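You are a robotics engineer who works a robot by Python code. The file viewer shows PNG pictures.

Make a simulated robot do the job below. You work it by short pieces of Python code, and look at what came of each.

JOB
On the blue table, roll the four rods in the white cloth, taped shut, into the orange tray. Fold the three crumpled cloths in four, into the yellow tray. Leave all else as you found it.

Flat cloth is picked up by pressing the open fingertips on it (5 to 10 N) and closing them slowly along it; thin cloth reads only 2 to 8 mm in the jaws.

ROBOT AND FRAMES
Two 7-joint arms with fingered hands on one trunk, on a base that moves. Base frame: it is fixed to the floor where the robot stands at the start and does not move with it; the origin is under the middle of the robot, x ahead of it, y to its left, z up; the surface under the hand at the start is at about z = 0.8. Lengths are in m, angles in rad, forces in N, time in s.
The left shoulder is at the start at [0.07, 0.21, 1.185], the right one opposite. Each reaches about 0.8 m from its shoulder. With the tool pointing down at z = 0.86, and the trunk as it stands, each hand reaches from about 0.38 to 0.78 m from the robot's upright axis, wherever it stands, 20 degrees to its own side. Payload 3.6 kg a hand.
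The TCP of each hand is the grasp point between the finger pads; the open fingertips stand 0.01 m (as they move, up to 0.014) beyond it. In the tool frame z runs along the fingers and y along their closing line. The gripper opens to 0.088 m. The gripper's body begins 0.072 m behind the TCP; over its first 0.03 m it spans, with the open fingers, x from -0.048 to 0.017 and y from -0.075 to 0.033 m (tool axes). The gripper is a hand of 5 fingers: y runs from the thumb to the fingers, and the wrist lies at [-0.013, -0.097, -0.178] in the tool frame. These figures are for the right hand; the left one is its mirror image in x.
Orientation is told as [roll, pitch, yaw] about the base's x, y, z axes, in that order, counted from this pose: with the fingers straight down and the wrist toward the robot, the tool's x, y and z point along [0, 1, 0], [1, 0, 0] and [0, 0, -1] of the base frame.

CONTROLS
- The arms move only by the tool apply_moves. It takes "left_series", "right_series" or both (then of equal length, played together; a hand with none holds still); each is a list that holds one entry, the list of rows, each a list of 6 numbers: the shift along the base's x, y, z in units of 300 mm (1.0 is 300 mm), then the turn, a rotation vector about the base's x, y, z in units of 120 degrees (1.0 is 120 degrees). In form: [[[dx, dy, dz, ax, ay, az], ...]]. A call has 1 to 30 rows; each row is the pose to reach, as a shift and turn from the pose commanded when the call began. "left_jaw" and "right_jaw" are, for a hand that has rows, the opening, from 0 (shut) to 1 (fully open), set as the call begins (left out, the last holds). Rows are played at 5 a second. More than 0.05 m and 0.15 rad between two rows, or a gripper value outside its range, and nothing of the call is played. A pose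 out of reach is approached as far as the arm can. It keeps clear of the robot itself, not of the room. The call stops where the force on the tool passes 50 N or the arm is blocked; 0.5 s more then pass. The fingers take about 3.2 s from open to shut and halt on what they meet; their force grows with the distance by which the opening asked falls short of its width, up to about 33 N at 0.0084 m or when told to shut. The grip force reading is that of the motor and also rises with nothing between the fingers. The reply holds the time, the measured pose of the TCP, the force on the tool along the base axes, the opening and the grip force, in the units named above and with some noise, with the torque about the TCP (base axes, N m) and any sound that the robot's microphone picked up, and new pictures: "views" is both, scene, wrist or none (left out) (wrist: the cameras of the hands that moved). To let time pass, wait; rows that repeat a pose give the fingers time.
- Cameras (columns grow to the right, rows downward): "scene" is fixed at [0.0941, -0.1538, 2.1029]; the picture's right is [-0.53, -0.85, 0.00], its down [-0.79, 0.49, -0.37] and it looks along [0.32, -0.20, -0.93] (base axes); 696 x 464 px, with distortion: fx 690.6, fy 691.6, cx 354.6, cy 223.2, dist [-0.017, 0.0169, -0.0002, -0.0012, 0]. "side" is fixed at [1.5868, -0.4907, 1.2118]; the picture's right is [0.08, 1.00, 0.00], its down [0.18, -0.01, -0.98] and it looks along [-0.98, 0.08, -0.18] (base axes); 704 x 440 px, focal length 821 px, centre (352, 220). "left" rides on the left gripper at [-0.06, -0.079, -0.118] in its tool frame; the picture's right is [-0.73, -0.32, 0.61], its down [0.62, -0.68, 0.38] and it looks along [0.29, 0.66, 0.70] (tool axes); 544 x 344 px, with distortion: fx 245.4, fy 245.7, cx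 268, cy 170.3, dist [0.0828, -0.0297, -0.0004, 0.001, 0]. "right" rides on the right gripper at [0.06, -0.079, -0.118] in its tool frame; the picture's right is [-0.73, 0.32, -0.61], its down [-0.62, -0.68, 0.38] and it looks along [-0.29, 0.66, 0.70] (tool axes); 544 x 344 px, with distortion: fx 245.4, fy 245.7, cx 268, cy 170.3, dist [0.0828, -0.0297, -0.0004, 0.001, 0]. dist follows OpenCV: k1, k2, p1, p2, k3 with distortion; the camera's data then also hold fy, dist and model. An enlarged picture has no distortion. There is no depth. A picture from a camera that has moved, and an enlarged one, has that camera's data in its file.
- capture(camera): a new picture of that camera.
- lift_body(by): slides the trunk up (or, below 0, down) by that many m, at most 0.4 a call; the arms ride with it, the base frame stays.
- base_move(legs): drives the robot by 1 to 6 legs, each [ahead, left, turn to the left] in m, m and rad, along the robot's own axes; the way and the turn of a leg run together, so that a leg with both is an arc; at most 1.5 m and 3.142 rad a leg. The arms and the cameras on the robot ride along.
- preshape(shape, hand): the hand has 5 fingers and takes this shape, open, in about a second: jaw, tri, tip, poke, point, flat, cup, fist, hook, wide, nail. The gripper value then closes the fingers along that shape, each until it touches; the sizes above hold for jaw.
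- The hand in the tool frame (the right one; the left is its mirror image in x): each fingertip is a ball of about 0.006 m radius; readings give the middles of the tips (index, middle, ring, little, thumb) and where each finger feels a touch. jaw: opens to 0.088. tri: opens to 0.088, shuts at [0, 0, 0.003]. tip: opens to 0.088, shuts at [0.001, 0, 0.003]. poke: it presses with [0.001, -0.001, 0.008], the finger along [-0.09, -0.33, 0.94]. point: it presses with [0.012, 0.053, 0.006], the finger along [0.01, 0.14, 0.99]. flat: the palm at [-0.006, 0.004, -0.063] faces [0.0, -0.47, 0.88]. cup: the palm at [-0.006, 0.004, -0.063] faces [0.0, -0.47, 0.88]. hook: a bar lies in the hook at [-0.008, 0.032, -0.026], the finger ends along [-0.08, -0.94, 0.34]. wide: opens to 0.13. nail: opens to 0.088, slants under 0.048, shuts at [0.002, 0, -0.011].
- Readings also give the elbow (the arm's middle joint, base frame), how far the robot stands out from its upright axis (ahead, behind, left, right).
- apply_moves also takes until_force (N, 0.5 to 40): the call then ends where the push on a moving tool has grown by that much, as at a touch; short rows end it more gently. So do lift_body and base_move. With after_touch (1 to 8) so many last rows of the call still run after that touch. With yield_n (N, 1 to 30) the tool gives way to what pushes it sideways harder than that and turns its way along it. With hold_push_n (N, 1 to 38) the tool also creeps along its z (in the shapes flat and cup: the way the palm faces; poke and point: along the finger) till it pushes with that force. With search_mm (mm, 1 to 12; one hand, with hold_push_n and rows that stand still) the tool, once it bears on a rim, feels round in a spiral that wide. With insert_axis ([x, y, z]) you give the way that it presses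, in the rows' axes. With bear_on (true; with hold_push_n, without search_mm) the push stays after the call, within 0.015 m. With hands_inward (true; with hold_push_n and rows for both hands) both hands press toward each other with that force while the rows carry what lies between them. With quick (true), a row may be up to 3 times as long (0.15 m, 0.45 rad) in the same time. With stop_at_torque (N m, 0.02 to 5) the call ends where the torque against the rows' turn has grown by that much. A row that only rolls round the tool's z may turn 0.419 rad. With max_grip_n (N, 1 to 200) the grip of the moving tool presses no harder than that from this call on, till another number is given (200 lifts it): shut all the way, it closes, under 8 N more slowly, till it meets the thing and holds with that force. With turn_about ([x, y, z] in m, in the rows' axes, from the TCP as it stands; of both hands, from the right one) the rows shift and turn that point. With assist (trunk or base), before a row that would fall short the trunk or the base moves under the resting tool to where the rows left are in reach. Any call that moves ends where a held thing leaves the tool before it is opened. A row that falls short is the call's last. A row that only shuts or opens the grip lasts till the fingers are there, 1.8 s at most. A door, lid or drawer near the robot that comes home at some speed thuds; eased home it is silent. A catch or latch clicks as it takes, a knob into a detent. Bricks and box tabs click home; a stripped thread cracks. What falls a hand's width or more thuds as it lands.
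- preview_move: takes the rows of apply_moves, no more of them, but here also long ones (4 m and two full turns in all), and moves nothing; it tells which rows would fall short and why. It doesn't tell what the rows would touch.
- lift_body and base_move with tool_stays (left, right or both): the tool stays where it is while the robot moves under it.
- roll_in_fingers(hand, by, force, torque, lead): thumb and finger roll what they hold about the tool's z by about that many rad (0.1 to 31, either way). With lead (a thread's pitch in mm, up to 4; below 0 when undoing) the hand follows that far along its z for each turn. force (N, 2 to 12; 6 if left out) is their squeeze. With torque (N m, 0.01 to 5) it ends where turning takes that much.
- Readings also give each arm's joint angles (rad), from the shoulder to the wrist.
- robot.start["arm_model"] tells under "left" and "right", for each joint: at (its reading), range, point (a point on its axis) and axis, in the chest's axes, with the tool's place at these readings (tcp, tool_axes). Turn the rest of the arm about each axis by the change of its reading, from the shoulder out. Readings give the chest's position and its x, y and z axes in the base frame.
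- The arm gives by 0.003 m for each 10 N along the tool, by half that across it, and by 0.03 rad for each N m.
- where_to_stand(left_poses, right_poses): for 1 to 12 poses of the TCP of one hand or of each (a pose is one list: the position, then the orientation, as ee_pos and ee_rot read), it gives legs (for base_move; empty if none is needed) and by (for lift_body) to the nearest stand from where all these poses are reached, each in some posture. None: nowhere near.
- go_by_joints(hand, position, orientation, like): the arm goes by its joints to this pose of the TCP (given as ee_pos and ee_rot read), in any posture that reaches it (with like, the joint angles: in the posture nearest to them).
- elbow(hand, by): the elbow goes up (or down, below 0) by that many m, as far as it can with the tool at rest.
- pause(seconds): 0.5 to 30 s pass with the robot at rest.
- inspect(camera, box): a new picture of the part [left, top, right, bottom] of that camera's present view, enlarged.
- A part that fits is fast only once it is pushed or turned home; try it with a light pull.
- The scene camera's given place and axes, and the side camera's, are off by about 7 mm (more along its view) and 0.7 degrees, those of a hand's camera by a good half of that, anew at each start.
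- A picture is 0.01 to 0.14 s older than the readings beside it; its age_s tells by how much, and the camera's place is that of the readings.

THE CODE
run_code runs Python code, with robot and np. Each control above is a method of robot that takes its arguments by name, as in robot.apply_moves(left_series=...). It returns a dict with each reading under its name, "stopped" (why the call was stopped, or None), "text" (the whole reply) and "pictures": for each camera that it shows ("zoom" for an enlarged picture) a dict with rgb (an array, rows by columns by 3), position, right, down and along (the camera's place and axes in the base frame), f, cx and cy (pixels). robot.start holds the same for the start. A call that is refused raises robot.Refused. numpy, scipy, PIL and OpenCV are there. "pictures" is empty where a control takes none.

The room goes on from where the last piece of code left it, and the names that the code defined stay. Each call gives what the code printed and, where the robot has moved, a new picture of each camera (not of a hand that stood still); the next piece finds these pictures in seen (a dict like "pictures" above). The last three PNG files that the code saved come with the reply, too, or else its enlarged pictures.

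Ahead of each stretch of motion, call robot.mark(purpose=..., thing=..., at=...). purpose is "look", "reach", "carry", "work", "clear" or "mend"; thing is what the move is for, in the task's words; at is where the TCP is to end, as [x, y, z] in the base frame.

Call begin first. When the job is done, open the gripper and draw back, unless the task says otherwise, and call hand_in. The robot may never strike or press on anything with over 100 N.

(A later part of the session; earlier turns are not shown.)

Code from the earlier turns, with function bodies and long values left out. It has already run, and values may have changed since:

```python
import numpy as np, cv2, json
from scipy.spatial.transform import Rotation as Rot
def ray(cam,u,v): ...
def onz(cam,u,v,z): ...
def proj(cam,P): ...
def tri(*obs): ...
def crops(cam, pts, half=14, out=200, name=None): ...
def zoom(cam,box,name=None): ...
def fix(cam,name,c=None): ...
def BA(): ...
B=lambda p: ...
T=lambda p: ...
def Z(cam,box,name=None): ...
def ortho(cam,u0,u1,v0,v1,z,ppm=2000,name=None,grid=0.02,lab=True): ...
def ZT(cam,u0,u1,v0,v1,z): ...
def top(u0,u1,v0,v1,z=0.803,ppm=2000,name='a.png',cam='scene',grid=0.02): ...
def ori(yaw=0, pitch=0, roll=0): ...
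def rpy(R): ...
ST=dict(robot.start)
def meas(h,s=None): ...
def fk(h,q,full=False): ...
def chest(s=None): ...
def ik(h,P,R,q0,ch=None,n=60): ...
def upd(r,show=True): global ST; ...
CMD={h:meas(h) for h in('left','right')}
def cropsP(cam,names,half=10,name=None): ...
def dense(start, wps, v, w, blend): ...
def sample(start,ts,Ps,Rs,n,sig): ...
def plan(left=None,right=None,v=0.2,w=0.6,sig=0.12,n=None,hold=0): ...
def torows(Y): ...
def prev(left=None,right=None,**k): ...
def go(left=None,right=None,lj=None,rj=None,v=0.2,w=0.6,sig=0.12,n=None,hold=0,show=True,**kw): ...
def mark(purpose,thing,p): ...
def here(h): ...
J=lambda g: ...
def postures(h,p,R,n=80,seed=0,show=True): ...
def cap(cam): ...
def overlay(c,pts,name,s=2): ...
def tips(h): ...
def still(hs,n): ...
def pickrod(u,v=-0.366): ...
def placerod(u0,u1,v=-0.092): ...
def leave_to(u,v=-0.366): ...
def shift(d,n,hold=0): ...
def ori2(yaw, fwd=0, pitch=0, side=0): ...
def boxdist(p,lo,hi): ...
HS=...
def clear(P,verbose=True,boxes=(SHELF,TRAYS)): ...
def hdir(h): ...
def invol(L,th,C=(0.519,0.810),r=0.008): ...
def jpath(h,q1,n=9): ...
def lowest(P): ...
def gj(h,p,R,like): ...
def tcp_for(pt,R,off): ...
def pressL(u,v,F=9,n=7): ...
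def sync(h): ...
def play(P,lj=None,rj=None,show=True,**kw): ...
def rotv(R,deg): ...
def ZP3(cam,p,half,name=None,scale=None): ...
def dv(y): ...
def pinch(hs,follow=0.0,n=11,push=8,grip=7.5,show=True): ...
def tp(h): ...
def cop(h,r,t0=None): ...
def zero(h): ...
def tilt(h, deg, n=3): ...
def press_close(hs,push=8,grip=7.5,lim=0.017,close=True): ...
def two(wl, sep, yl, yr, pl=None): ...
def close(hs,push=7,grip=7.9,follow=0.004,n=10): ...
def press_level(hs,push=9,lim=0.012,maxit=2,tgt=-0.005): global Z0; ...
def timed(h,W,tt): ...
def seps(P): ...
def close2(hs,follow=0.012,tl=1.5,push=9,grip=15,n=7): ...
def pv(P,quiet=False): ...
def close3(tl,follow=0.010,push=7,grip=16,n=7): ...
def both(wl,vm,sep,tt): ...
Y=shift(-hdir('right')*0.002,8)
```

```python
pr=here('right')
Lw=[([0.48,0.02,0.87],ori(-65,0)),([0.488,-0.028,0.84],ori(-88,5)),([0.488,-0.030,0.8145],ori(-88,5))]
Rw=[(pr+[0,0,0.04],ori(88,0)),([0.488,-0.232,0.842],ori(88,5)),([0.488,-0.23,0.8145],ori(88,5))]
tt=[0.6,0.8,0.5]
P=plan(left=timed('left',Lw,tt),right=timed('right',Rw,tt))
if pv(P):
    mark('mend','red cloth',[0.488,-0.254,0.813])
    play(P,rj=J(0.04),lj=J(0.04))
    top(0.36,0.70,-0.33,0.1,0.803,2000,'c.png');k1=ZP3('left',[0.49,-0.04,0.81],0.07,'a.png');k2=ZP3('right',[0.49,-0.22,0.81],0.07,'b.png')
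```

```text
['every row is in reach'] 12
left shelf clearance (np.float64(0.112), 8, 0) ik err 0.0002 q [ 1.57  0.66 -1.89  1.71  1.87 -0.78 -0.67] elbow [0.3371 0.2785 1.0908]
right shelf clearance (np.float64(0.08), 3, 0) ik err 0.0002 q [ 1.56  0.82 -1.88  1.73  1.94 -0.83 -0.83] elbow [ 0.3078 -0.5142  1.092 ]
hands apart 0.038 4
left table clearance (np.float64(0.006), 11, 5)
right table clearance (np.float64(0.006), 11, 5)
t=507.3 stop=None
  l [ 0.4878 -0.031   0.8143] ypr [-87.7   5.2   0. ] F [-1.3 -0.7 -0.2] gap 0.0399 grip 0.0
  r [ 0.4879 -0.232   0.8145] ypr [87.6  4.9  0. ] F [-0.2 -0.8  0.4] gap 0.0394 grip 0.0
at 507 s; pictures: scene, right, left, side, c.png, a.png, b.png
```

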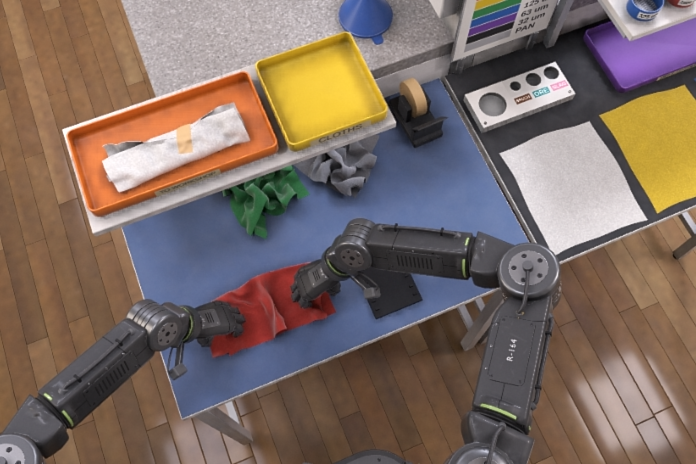

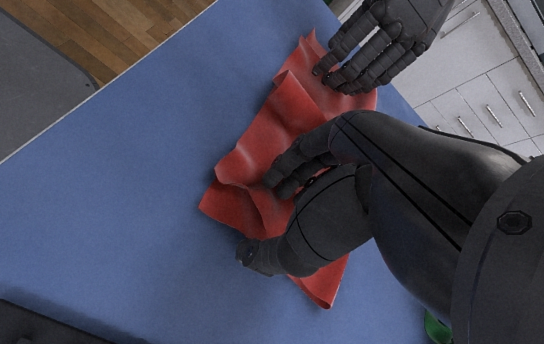

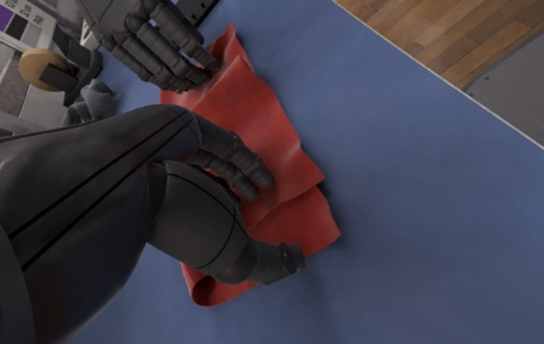

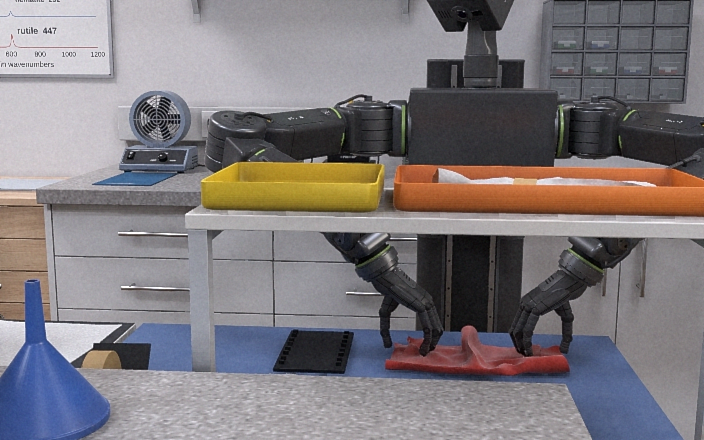

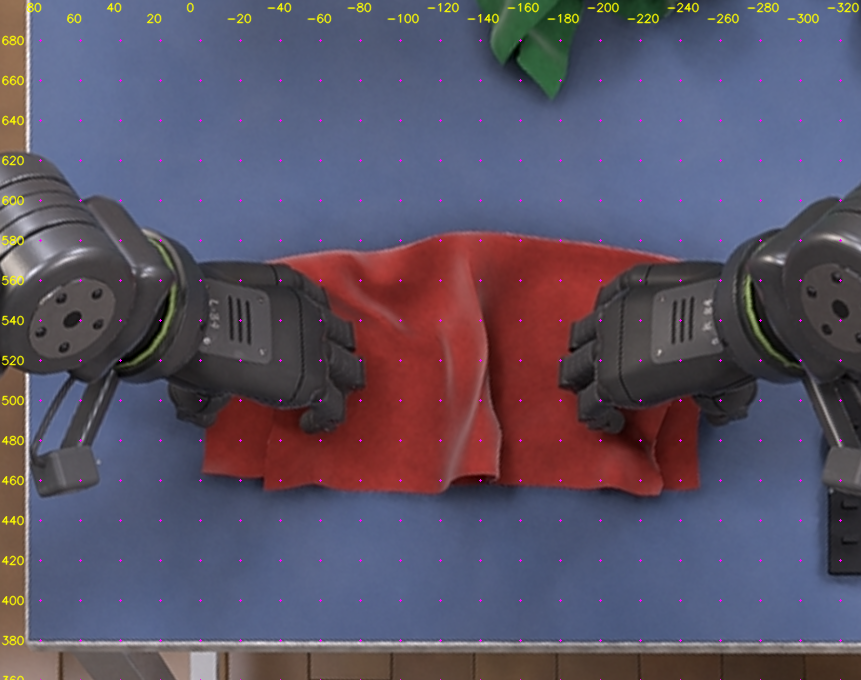

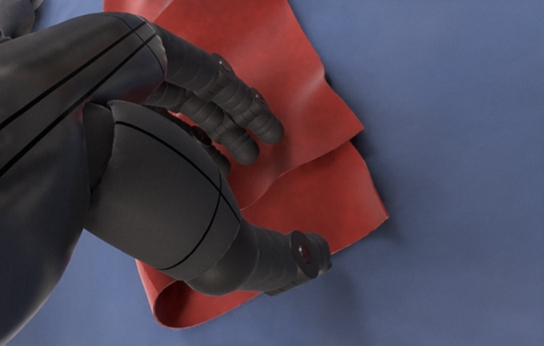

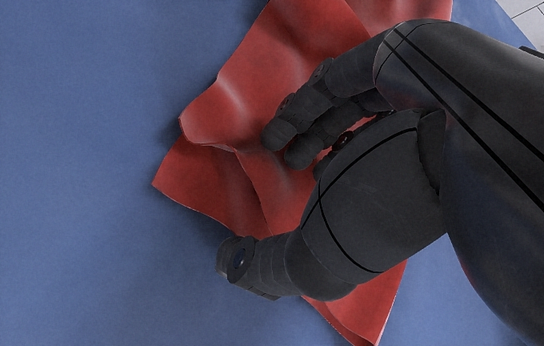

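```python
play(still(['left','right'],2),hold_push_n=2.5,show=False)
r=play({'left':shift(B([0.009,0.031,0]),5),'right':shift(B([0.007,-0.022,0]),5)},hold_push_n=2.5)
top(0.36,0.70,-0.33,0.1,0.803,2000,'c.png');k1=ZP3('left',[0.51,-0.03,0.81],0.08,'a.png');k2=ZP3('side',[0.52,-0.13,0.81],0.09,'b.png')
```

```text
t=509.6 stop=None
  l [ 0.4967 -0.0001  0.8137] ypr [-87.7   5.1   0.1] F [-0.9 -1.   1.2] gap 0.0401 grip 0.0
  r [ 0.4952 -0.2536  0.8132] ypr [87.6  4.8 -0.1] F [-0.5  0.9  2.1] gap 0.0405 grip 0.0
at 510 s; pictures: scene, right, left, side, c.png, a.png, b.png
```

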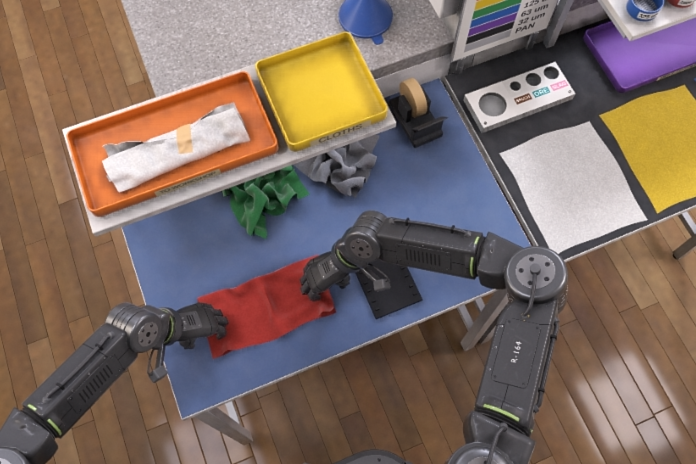

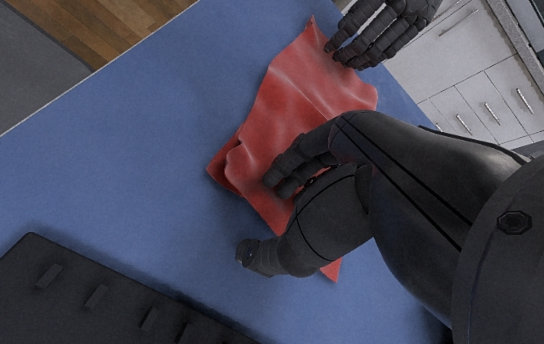

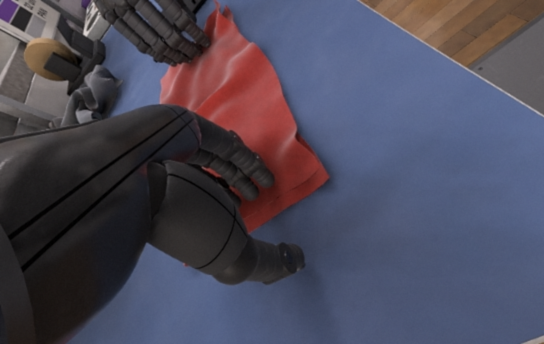

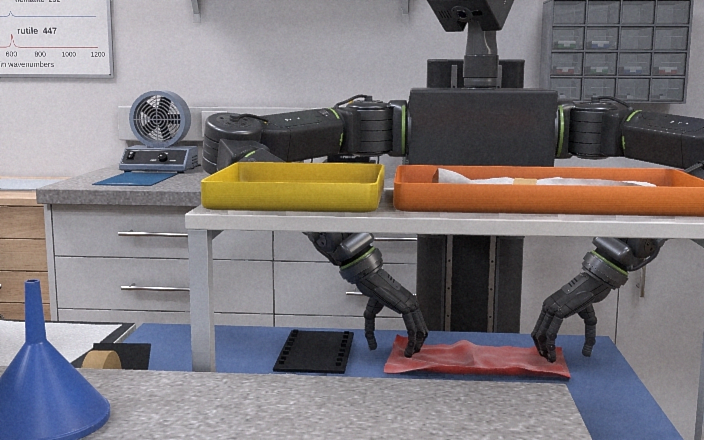

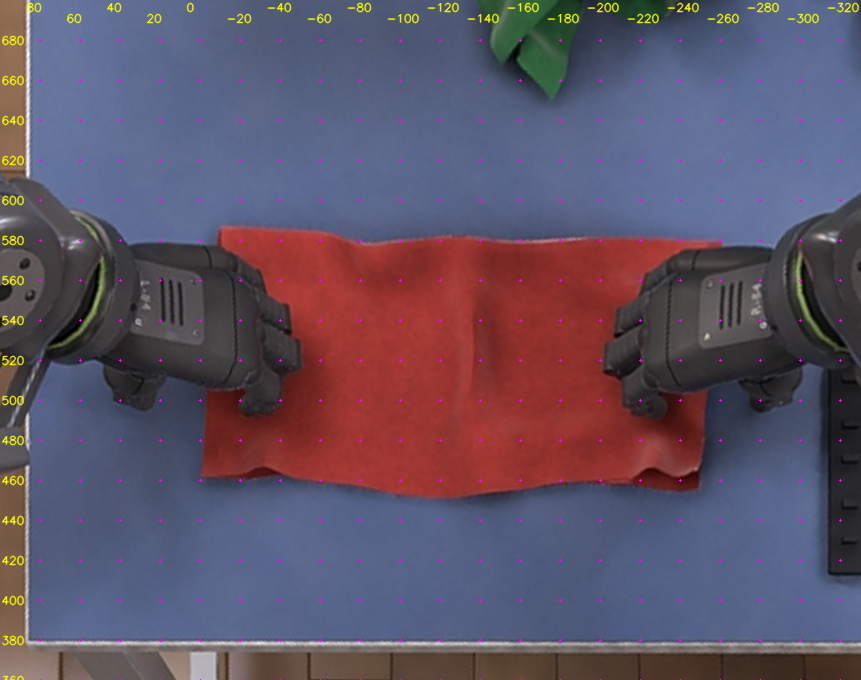

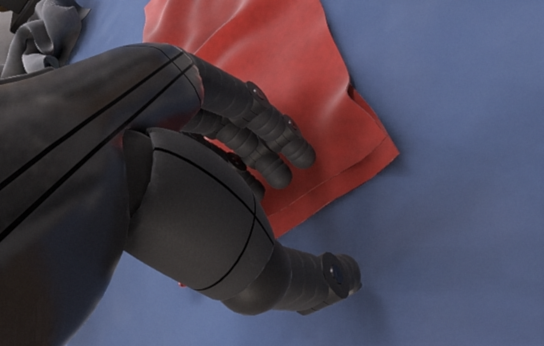

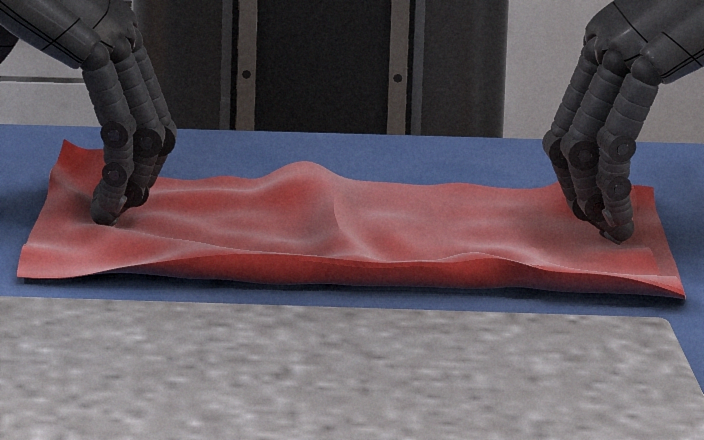

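```python
pl=here('left');pr=here('right')
gl=np.array([0.5735,-0.134,0.8])
Lw=[(pl+[0,0,0.025],ori(-88,3)),(gl+[0,0.003,0.042],ori(-90,-0.6)),(gl+[0,0,0.013],ori(-90,-0.6))]
Rw=[(pr+[0,0,0.025],ori(88,3)),([0.47,-0.245,0.875],ori2(88,15,0)),([0.465,-0.24,0.88],ori2(88,20,0))]
tt=[0.4,1.0,0.6]
P=plan(left=timed('left',Lw,tt),right=timed('right',Rw,tt))
if pv(P):
    mark('reach','red cloth',gl+[0,0,0.011])
    play(P,lj=J(0.044),rj=J(0.06),show=False)
    r=press_level(['left'],push=6,lim=0.016,maxit=1,tgt=-0.002)
    print(tp('left'))
    k1=ZP3('left',[0.57,-0.134,0.81],0.06,'a.png');k2=ZP3('side',[0.57,-0.134,0.81],0.06,'b.png')
```

```text
['every row is in reach'] 12
left shelf clearance (np.float64(0.031), 7, 0) ik err 0.0002 q [ 1.43  0.26 -1.71  1.1   2.06 -0.9  -0.95] elbow [0.3789 0.1609 1.0547]
right shelf clearance (np.float64(0.107), 1, 0) ik err 0.0001 q [ 1.66  1.09 -1.86  2.14  1.57 -0.64 -0.65] elbow [ 0.245  -0.5693  1.1102]
hands apart 0.055 6
left table clearance (np.float64(0.008), 0, 5)
right table clearance (np.float64(0.007), 0, 5)
cop {'left': (array([ 0.0156, -0.0576]), np.float64(-3.5))} [None]
cop {'left': (array([0.0034, 0.0111]), np.float64(-5.5))} [None]
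[[ 0.5692 -0.1606  0.8064]
 [ 0.5849 -0.1612  0.8083]
 [ 0.5976 -0.1621  0.8109]
 [ 0.6098 -0.1632  0.82  ]
 [ 0.5742 -0.1045  0.8091]]
at 515 s; pictures: scene, right, left, side, a.png, b.png
```

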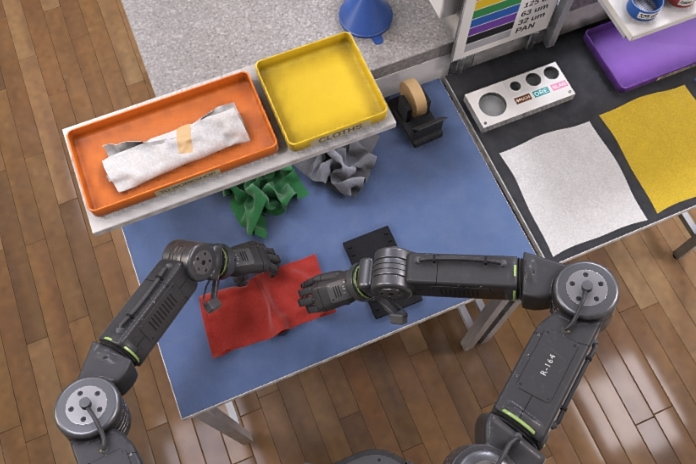

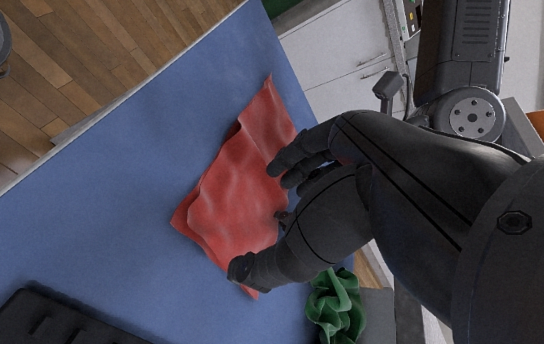

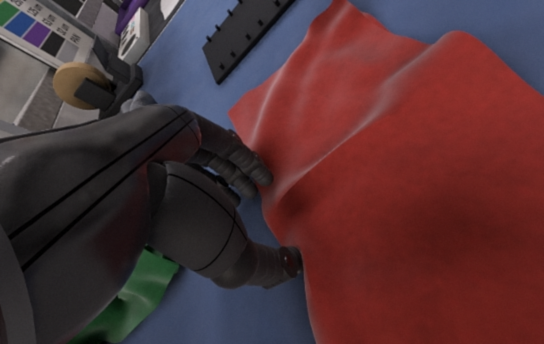

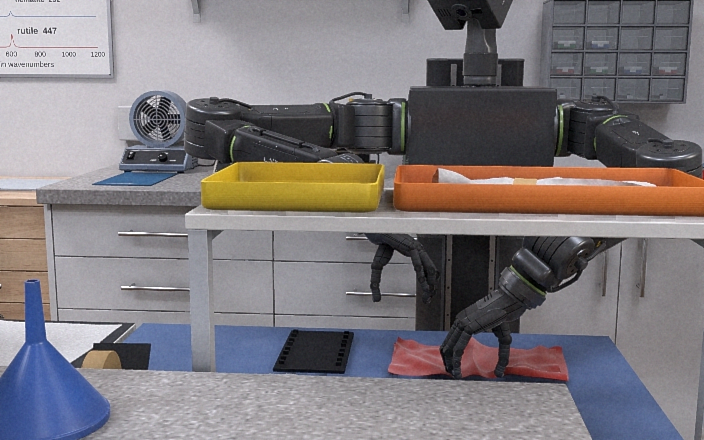

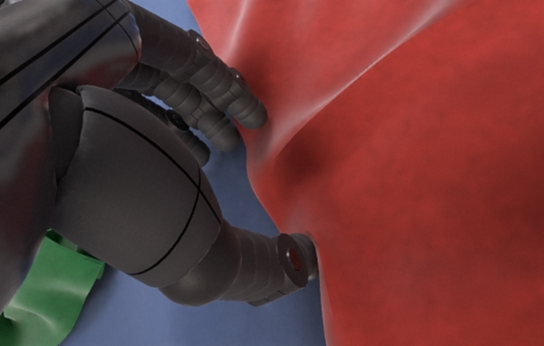

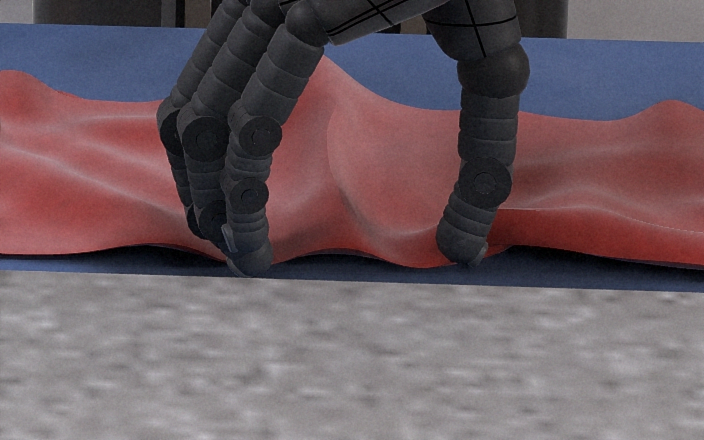

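```python
Y=shift(hdir('left')*0.003+B([-0.003,0,0]),5,2);Y[:,3:]=tilt('left',0.6,7)[:,3:]
r=play({'left':Y},lj=0,hold_push_n=6,max_grip_n=16);print(ST['left_fingertips'])
k1=ZP3('left',[0.55,-0.134,0.81],0.08,'a.png');k2=ZP3('side',[0.57,-0.134,0.81],0.08,'b.png');top(0.36,0.70,-0.33,0.1,0.803,2000,'c.png');
```

```text
t=517.0 stop=None
  l [ 0.5708 -0.1374  0.8108] ypr [-89.7  -0.3   0. ] F [-0.4 -2.2  1.6] gap 0.0070 grip 15.9
  r [ 0.4646 -0.2397  0.8799] ypr [ 87.9  -0.9 -19.8] F [-0.7  0.4  0.1] gap 0.0587 grip 0.1
[[-0.0054, 0.008, 0.0036], [0.0093, -0.0002, 0.0037], [0.0226, 0.001, -0.0003], [0.0361, 0.0009, -0.0093], [-0.0003, -0.0145, 0.0018]]
at 517 s; pictures: scene, left, side, a.png, b.png, c.png
```

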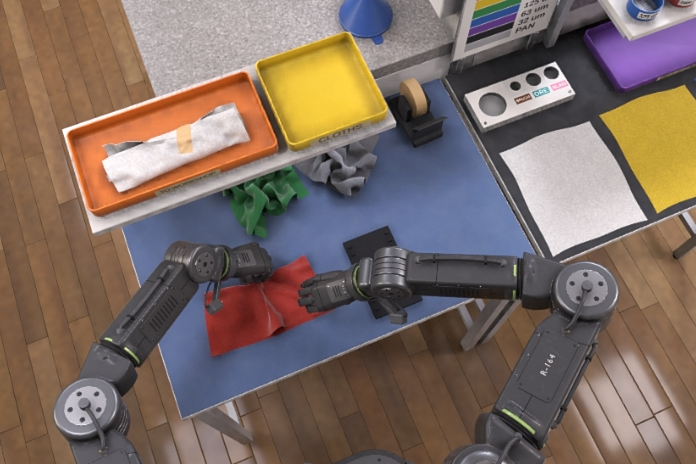

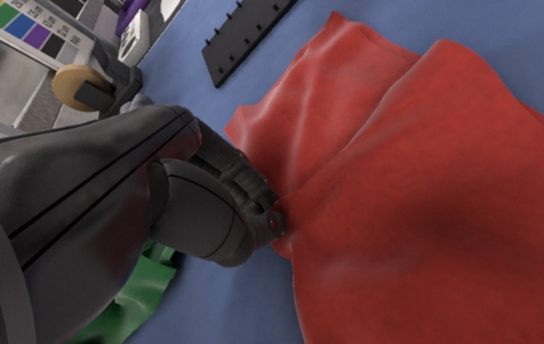

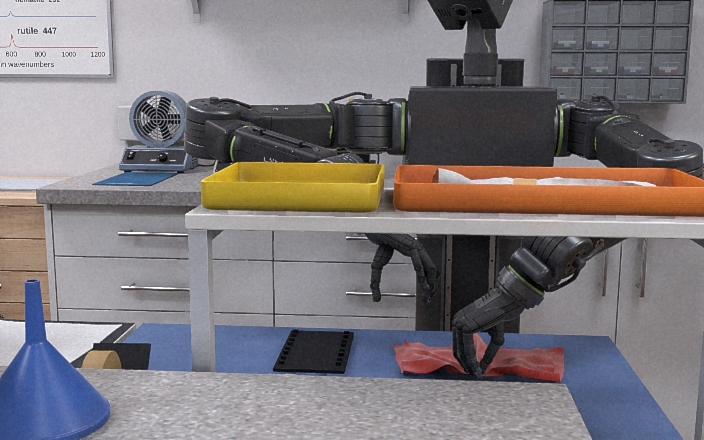

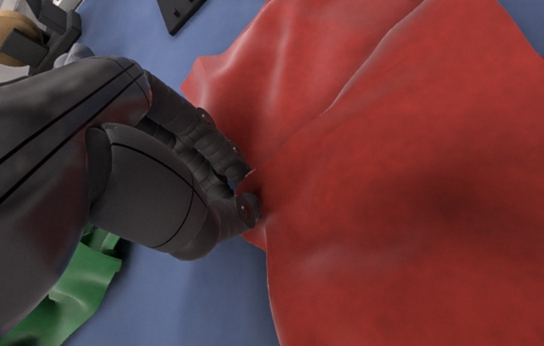

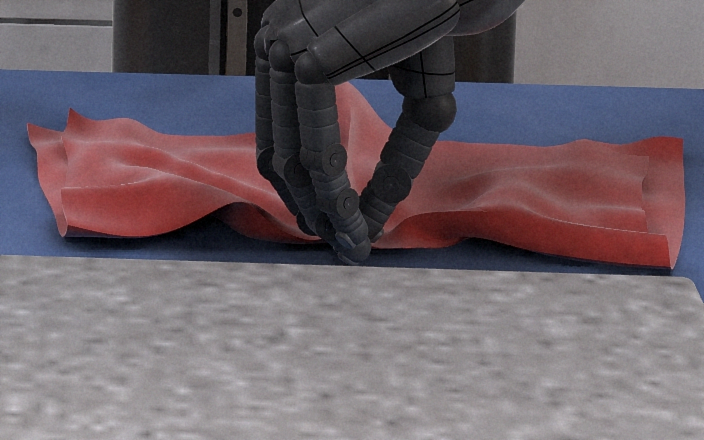

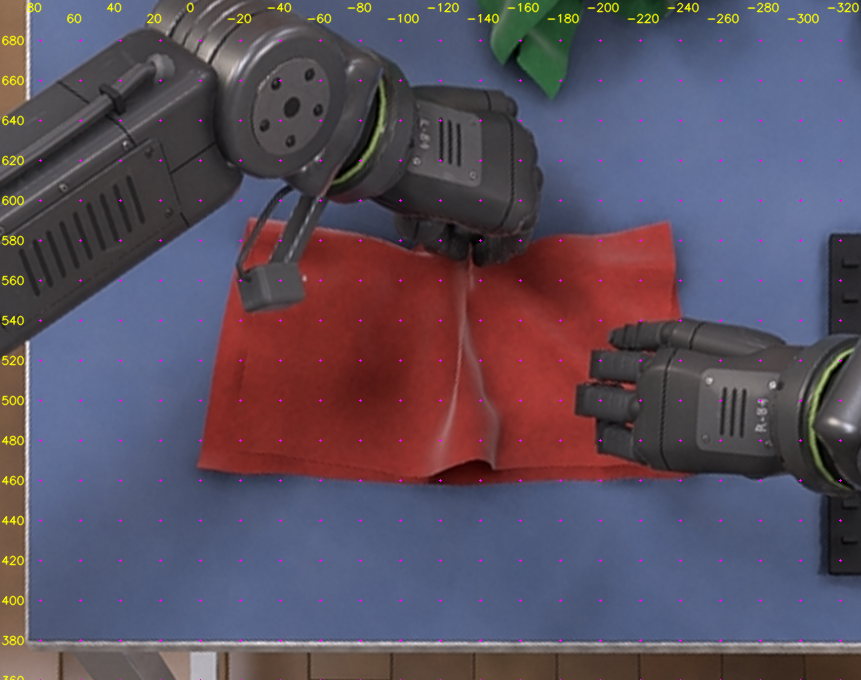

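```python
mark('work','red cloth',[0.565,-0.135,0.872])
P=plan(left=[([0.571,-0.137,0.83],ori(-90,-0.5),0.04),([0.565,-0.136,0.872],ori(-90,-0.5),0.07)])
if pv(P):
    r=play(P);print(ST['left_fingertips'])
    k1=ZP3('right',[0.50,-0.134,0.82],0.08,'a.png');k2=ZP3('side',[0.54,-0.134,0.83],0.08,'b.png');top(0.36,0.70,-0.33,0.1,0.803,2000,'c.png');
```

```text
['every row is in reach'] 8
left shelf clearance (np.float64(0.028), 5, 0) ik err 0.0002 q [ 1.53  0.3  -1.7   1.22  2.06 -0.94 -0.84] elbow [0.3794 0.1738 1.0899]
left table clearance (np.float64(0.007), 0, 5)
t=519.7 stop=None
  l [ 0.5651 -0.1354  0.8715] ypr [-89.8  -0.2   0.1] F [ 0.4  0.1 -0.4] gap 0.0000 grip 16.0
  r [ 0.465  -0.2394  0.8802] ypr [ 87.9  -0.9 -19.8] F [-0.4  0.3  0.2] gap 0.0587 grip 0.1
[[-0.0043, 0.0056, 0.0055], [0.0094, -0.0038, 0.0019], [0.0226, -0.0012, -0.0001], [0.0366, -0.0002, -0.0099], [0.0021, -0.0008, 0.0001]]
at 520 s; pictures: scene, left, side, a.png, b.png, c.png
```

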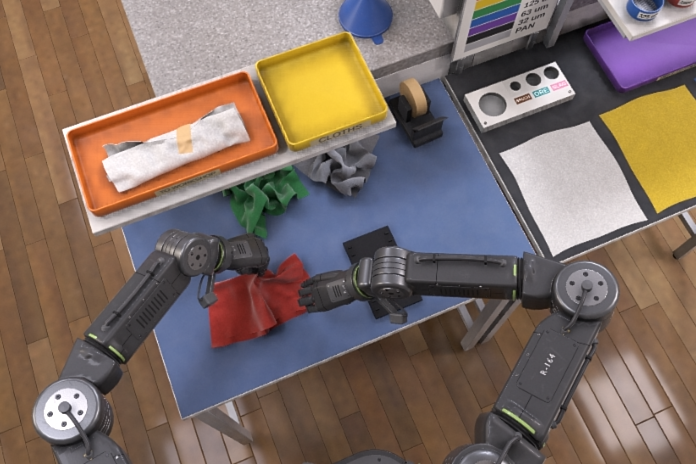

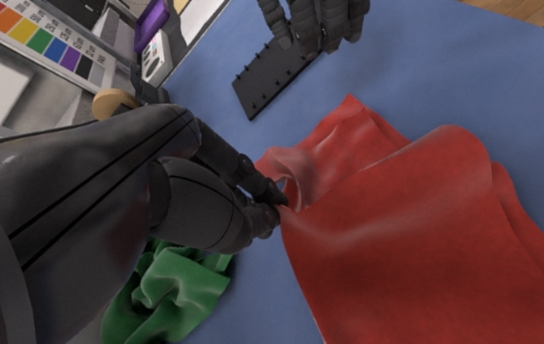

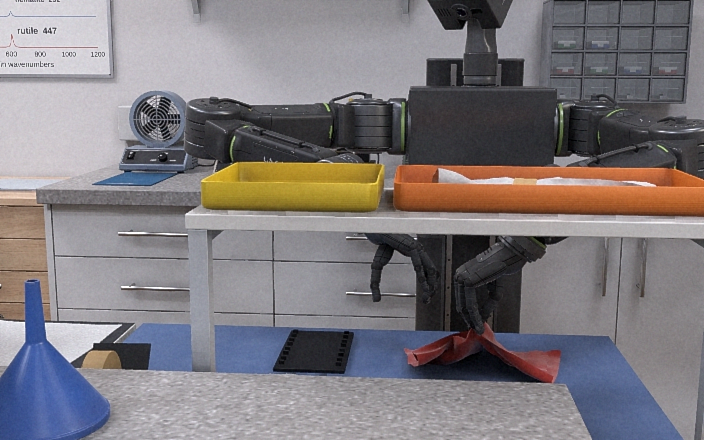

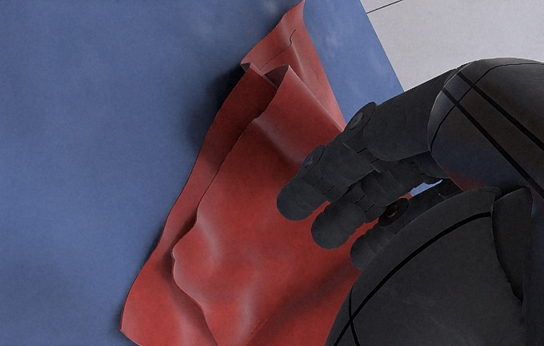

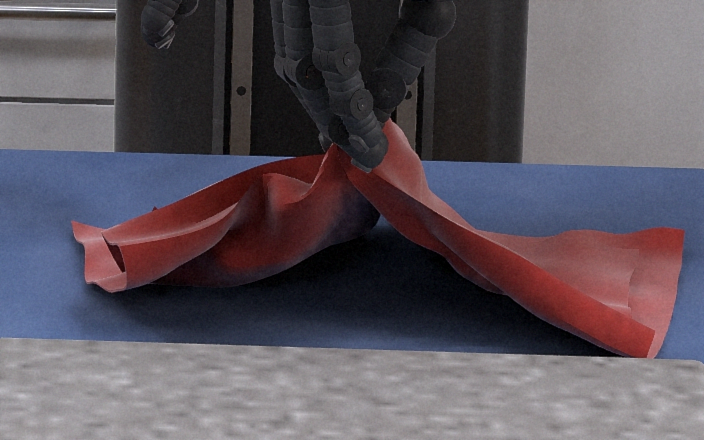

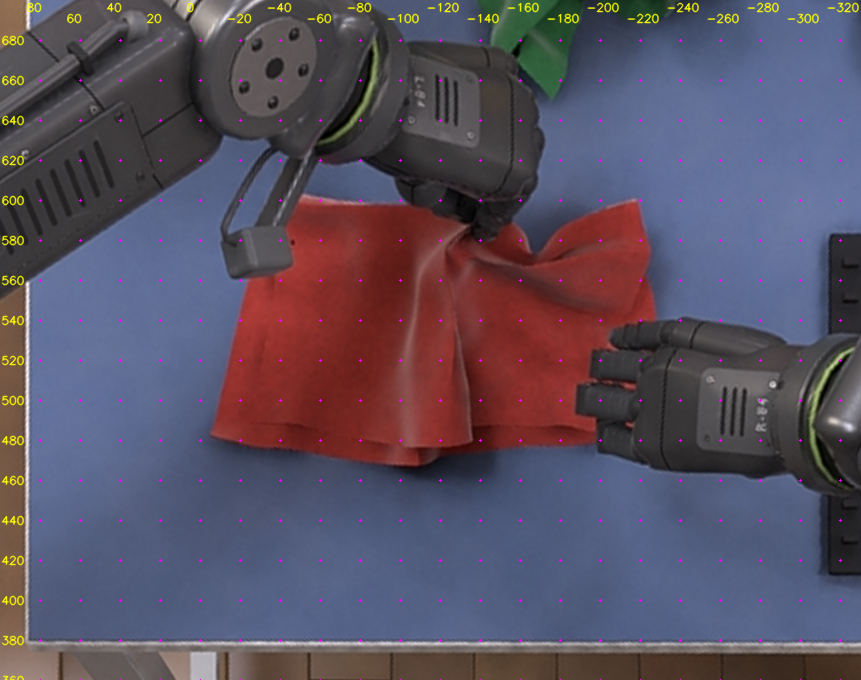

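```python
Rg=ori2(88,20,-0.5)
P=plan(right=[([0.475,-0.17,0.888],Rg),([0.49,-0.124,0.882],Rg),([0.514,-0.124,0.821],Rg,0.07)],v=0.12)
P['left']=np.zeros_like(P['right']);pv(P)
def mind(P):
    # finer finger model: distance between the two hands
    def pts(h,p,R):
        sg=np.array([1 if h=='right' else -1,1,1]);ft=np.array(ST[h+'_fingertips']);S=[]
        for i,f in enumerate(ft):
            if i<4:
                kn=np.array([f[0],0.022*1,-0.066]);mid=np.array([f[0],f[1]+0.016,f[2]-0.024])
            else:
                kn=np.array([0,-0.03,-0.075]);mid=np.array([f[0],f[1]-0.012,f[2]-0.03])
            for t in np.linspace(0,1,4): S+=[(f+(mid-f)*t,0.008),(mid+(kn-mid)*t,0.01)]
        for x in(-0.033,-0.015,0.003):
            for y,z in((0.012,-0.07),(-0.012,-0.09),(-0.04,-0.11)): S.append((np.array([x,y,z])*sg,0.018))
        S+=[(np.array(c)*sg,r) for c,r in(HS[0],HS[1],HS[4])]
        return np.array([p+R@c for c,r in S]),np.array([r for c,r in S])
    out=[]
    for i in range(len(P['left'])):
        A=[pts(h,CMD[h][0]+P[h][i,:3],Rot.from_rotvec(P[h][i,3:]).as_matrix()@CMD[h][1]) for h in('left','right')]
        D=np.linalg.norm(A[0][0][:,None]-A[1][0][None],axis=2)-A[0][1][:,None]-A[1][1][None];out.append(D.min())
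    return np.round(out,3)
print(mind(P))
```

```text
['every row is in reach'] 12
right shelf clearance (np.float64(0.153), 11, 0) ik err 0.0001 q [ 1.51  0.64 -1.87  1.84  1.3  -0.53 -0.35] elbow [ 0.3405 -0.4724  1.0829]
left shelf clearance (np.float64(0.029), 0, 0) ik err 0.0002 q [ 1.53  0.3  -1.69  1.22  2.05 -0.94 -0.84] elbow [0.3799 0.1745 1.0894]
hands apart 0.016 11
right table clearance (np.float64(0.019), 11, 5)
left table clearance (np.float64(0.067), 0, 5)
[0.054 0.045 0.039 0.038 0.035 0.03  0.027 0.026 0.023 0.02  0.019 0.019]
at 520 s; pictures: scene, side
```

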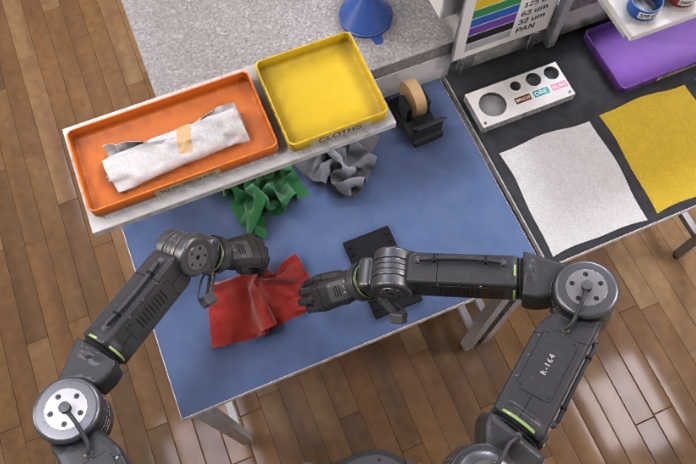

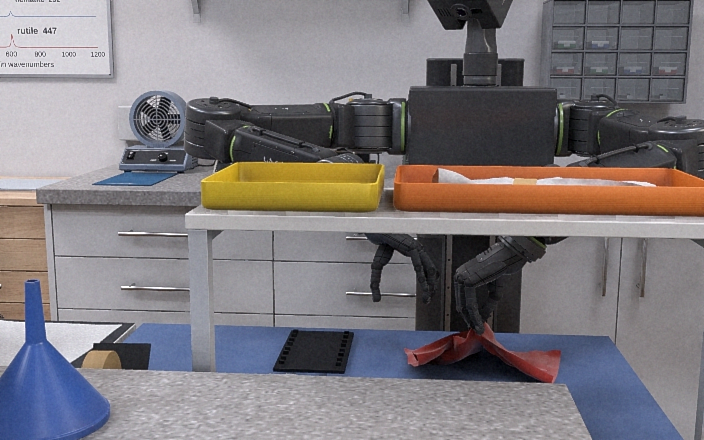

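```python
P=plan(right=[([0.475,-0.17,0.888],Rg),([0.494,-0.124,0.882],Rg),([0.52,-0.124,0.821],Rg,0.07)],v=0.12)
mark('reach','red cloth',[0.52,-0.124,0.821])
r=play(P)
k1=ZP3('right',[0.50,-0.124,0.82],0.07,'a.png');k2=ZP3('side',[0.54,-0.134,0.83],0.08,'b.png');k3=ZP3('left',[0.51,-0.124,0.82],0.08,'c.png')
```

```text
t=522.6 stop=None
  l [ 0.5651 -0.1349  0.8713] ypr [-89.8  -0.3   0.1] F [ 0.3 -0.1 -0.5] gap 0.0000 grip 16.1
  r [ 0.5202 -0.1232  0.8213] ypr [ 87.9  -1.2 -19.7] F [-0.8  0.2  0.2] gap 0.0587 grip 0.0
at 523 s; pictures: scene, right, side, a.png, b.png, c.png
```

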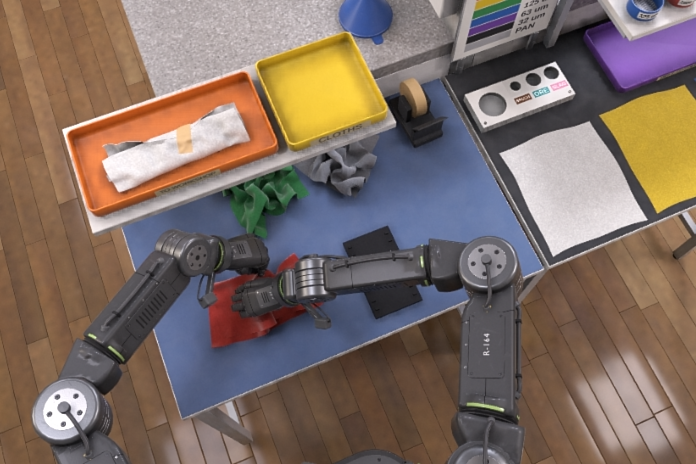

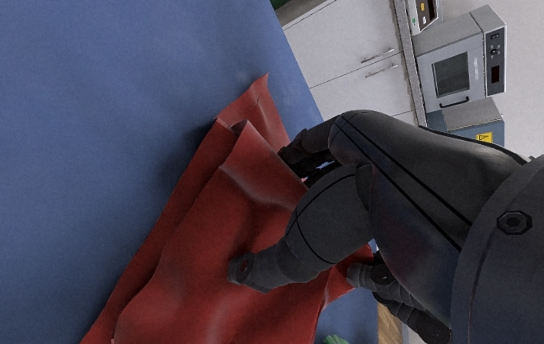

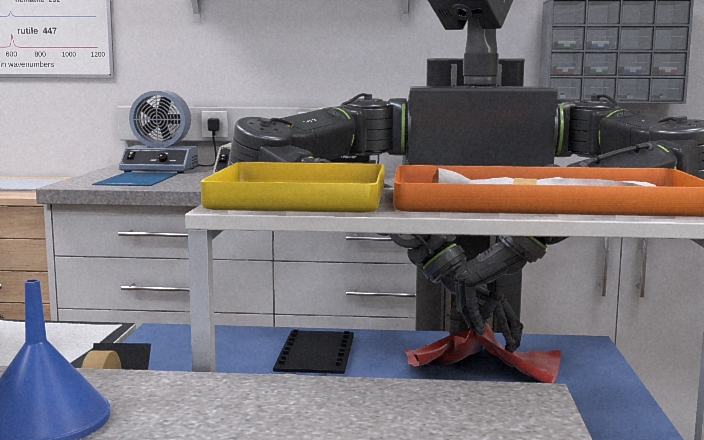

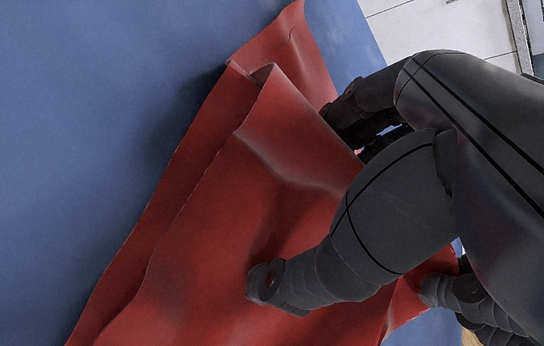

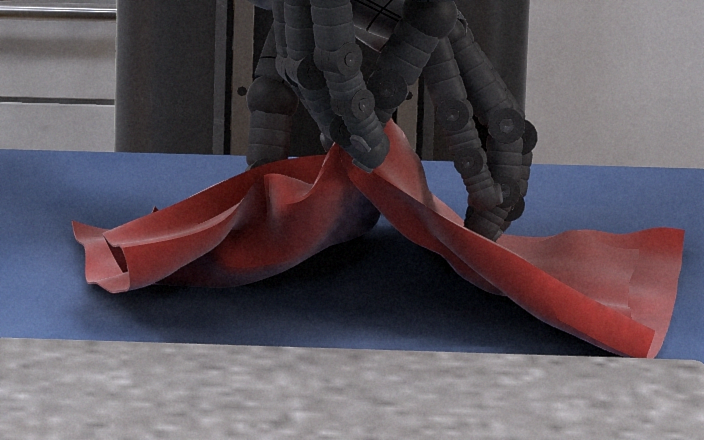

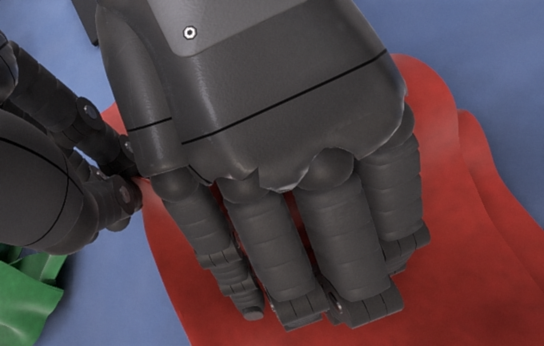

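```python
Y=shift(B([0.001,0.003,-0.0055]),2,9)
r=play({'right':Y},rj=0,max_grip_n=16);print(ST['right_fingertips'])
k1=ZP3('right',[0.50,-0.124,0.82],0.07,'a.png');k2=ZP3('side',[0.54,-0.134,0.83],0.08,'b.png');k3=ZP3('left',[0.51,-0.124,0.82],0.08,'c.png')
```

```text
t=525.3 stop=None
  l [ 0.5651 -0.1349  0.8713] ypr [-89.8  -0.3   0.1] F [ 0.5 -0.  -0.3] gap 0.0000 grip 16.1
  r [ 0.5209 -0.1201  0.816 ] ypr [ 87.9  -1.2 -19.8] F [-0.7  0.3  0.8] gap 0.0000 grip 6.2
[[0.0047, 0.0005, 0.0037], [-0.0092, 0.0005, 0.0049], [-0.0229, -0.0022, 0.0009], [-0.0366, 0.0362, -0.0094], [-0.0002, -0.012, 0.0044]]
at 526 s; pictures: scene, right, side, a.png, b.png, c.png
```

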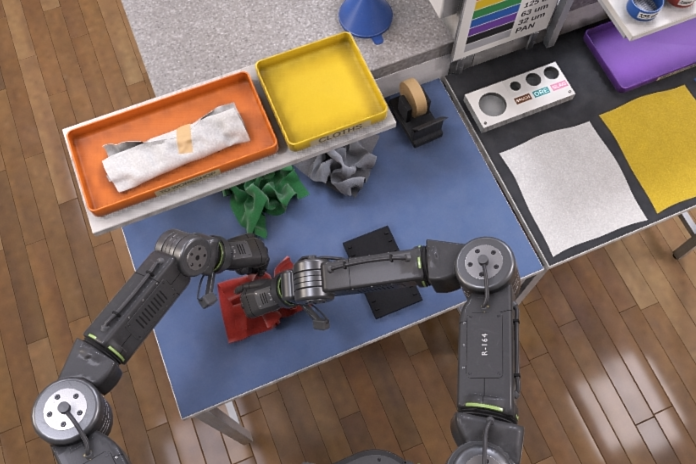

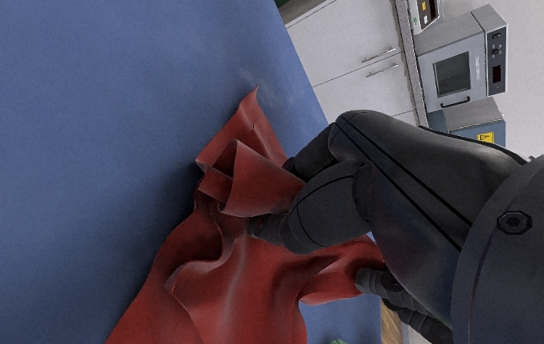

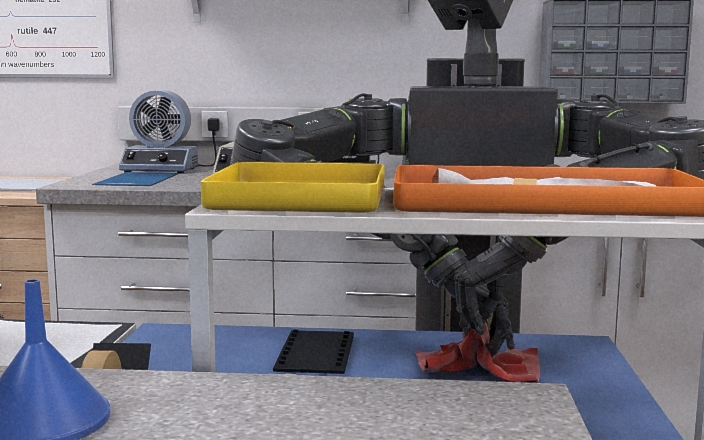

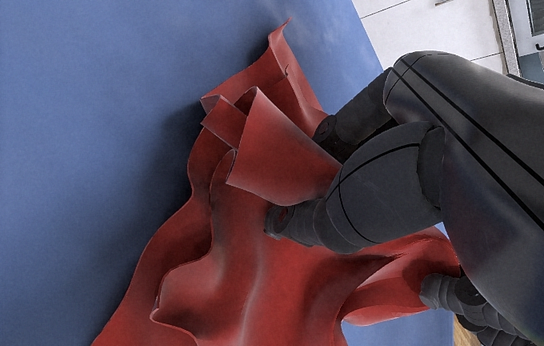

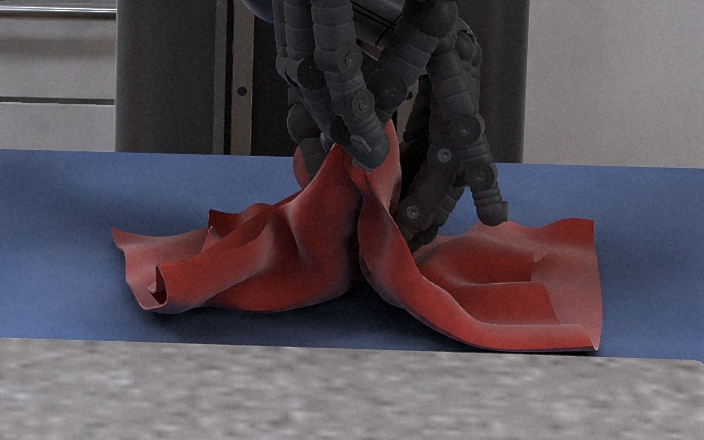

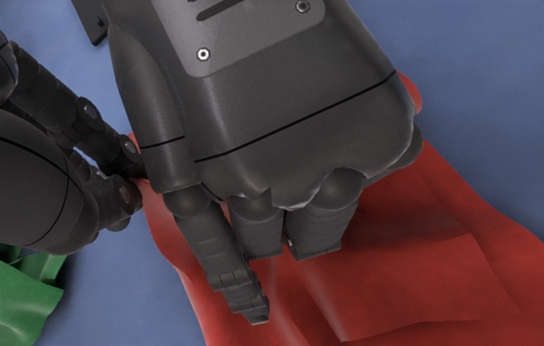

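```python
pl=here('left');pr=here('right')
Lw=[(pl+[0,0.002,0.003],ori(-90,-0.5)),(pl+[0.003,0.006,0.035],ori(-90,-0.5))]
Rw=[(pr+[0,0,0.003],Rg),(pr+[-0.004,-0.003,0.05],ori2(88,14,-0.5))]
P=plan(left=timed('left',Lw,[0.4,0.8]),right=timed('right',Rw,[0.4,0.8]));print(mind(P))
if pv(P):
    mark('work','red cloth',Rw[-1][0])
    r=play(P,rj=0,max_grip_n=16);print(ST['right_fingertips'])
    k1=ZP3('right',here('right')+[-0.02,0,-0.01],0.08,'a.png');k2=ZP3('side',[0.54,-0.124,0.85],0.08,'b.png');k3=ZP3('scene',[0.51,-0.124,0.84],0.1,'c.png')
```

```text
[0.012 0.012 0.011 0.01  0.009 0.008 0.006 0.006]
['every row is in reach'] 8
left shelf clearance (np.float64(0.027), 7, 0) ik err 0.0002 q [ 1.59  0.32 -1.67  1.23  2.08 -0.99 -0.82] elbow [0.3796 0.1799 1.1073]
right shelf clearance (np.float64(0.124), 7, 0) ik err 0.0001 q [ 1.59  0.64 -1.81  1.8   1.62 -0.65 -0.5 ] elbow [ 0.3428 -0.4705  1.1051]
hands apart 0.006 7
left table clearance (np.float64(0.068), 0, 5)
right table clearance (np.float64(0.015), 0, 5)
t=528.1 stop=None
  l [ 0.568  -0.1292  0.9063] ypr [-89.7  -0.3   0.1] F [-0.8  0.2  0.3] gap 0.0000 grip 16.3
  r [ 0.5174 -0.1232  0.8661] ypr [ 87.8  -0.9 -13.9] F [-0.6  0.6 -0.8] gap 0.0000 grip 16.1
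[[0.0053, 0.0024, 0.0021], [-0.0095, 0.0008, 0.0054], [-0.0229, -0.0022, 0.0009], [-0.0358, 0.0276, -0.0103], [0.0011, -0.0089, 0.0031]]
at 528 s; pictures: scene, right, left, side, a.png, b.png, c.png
```

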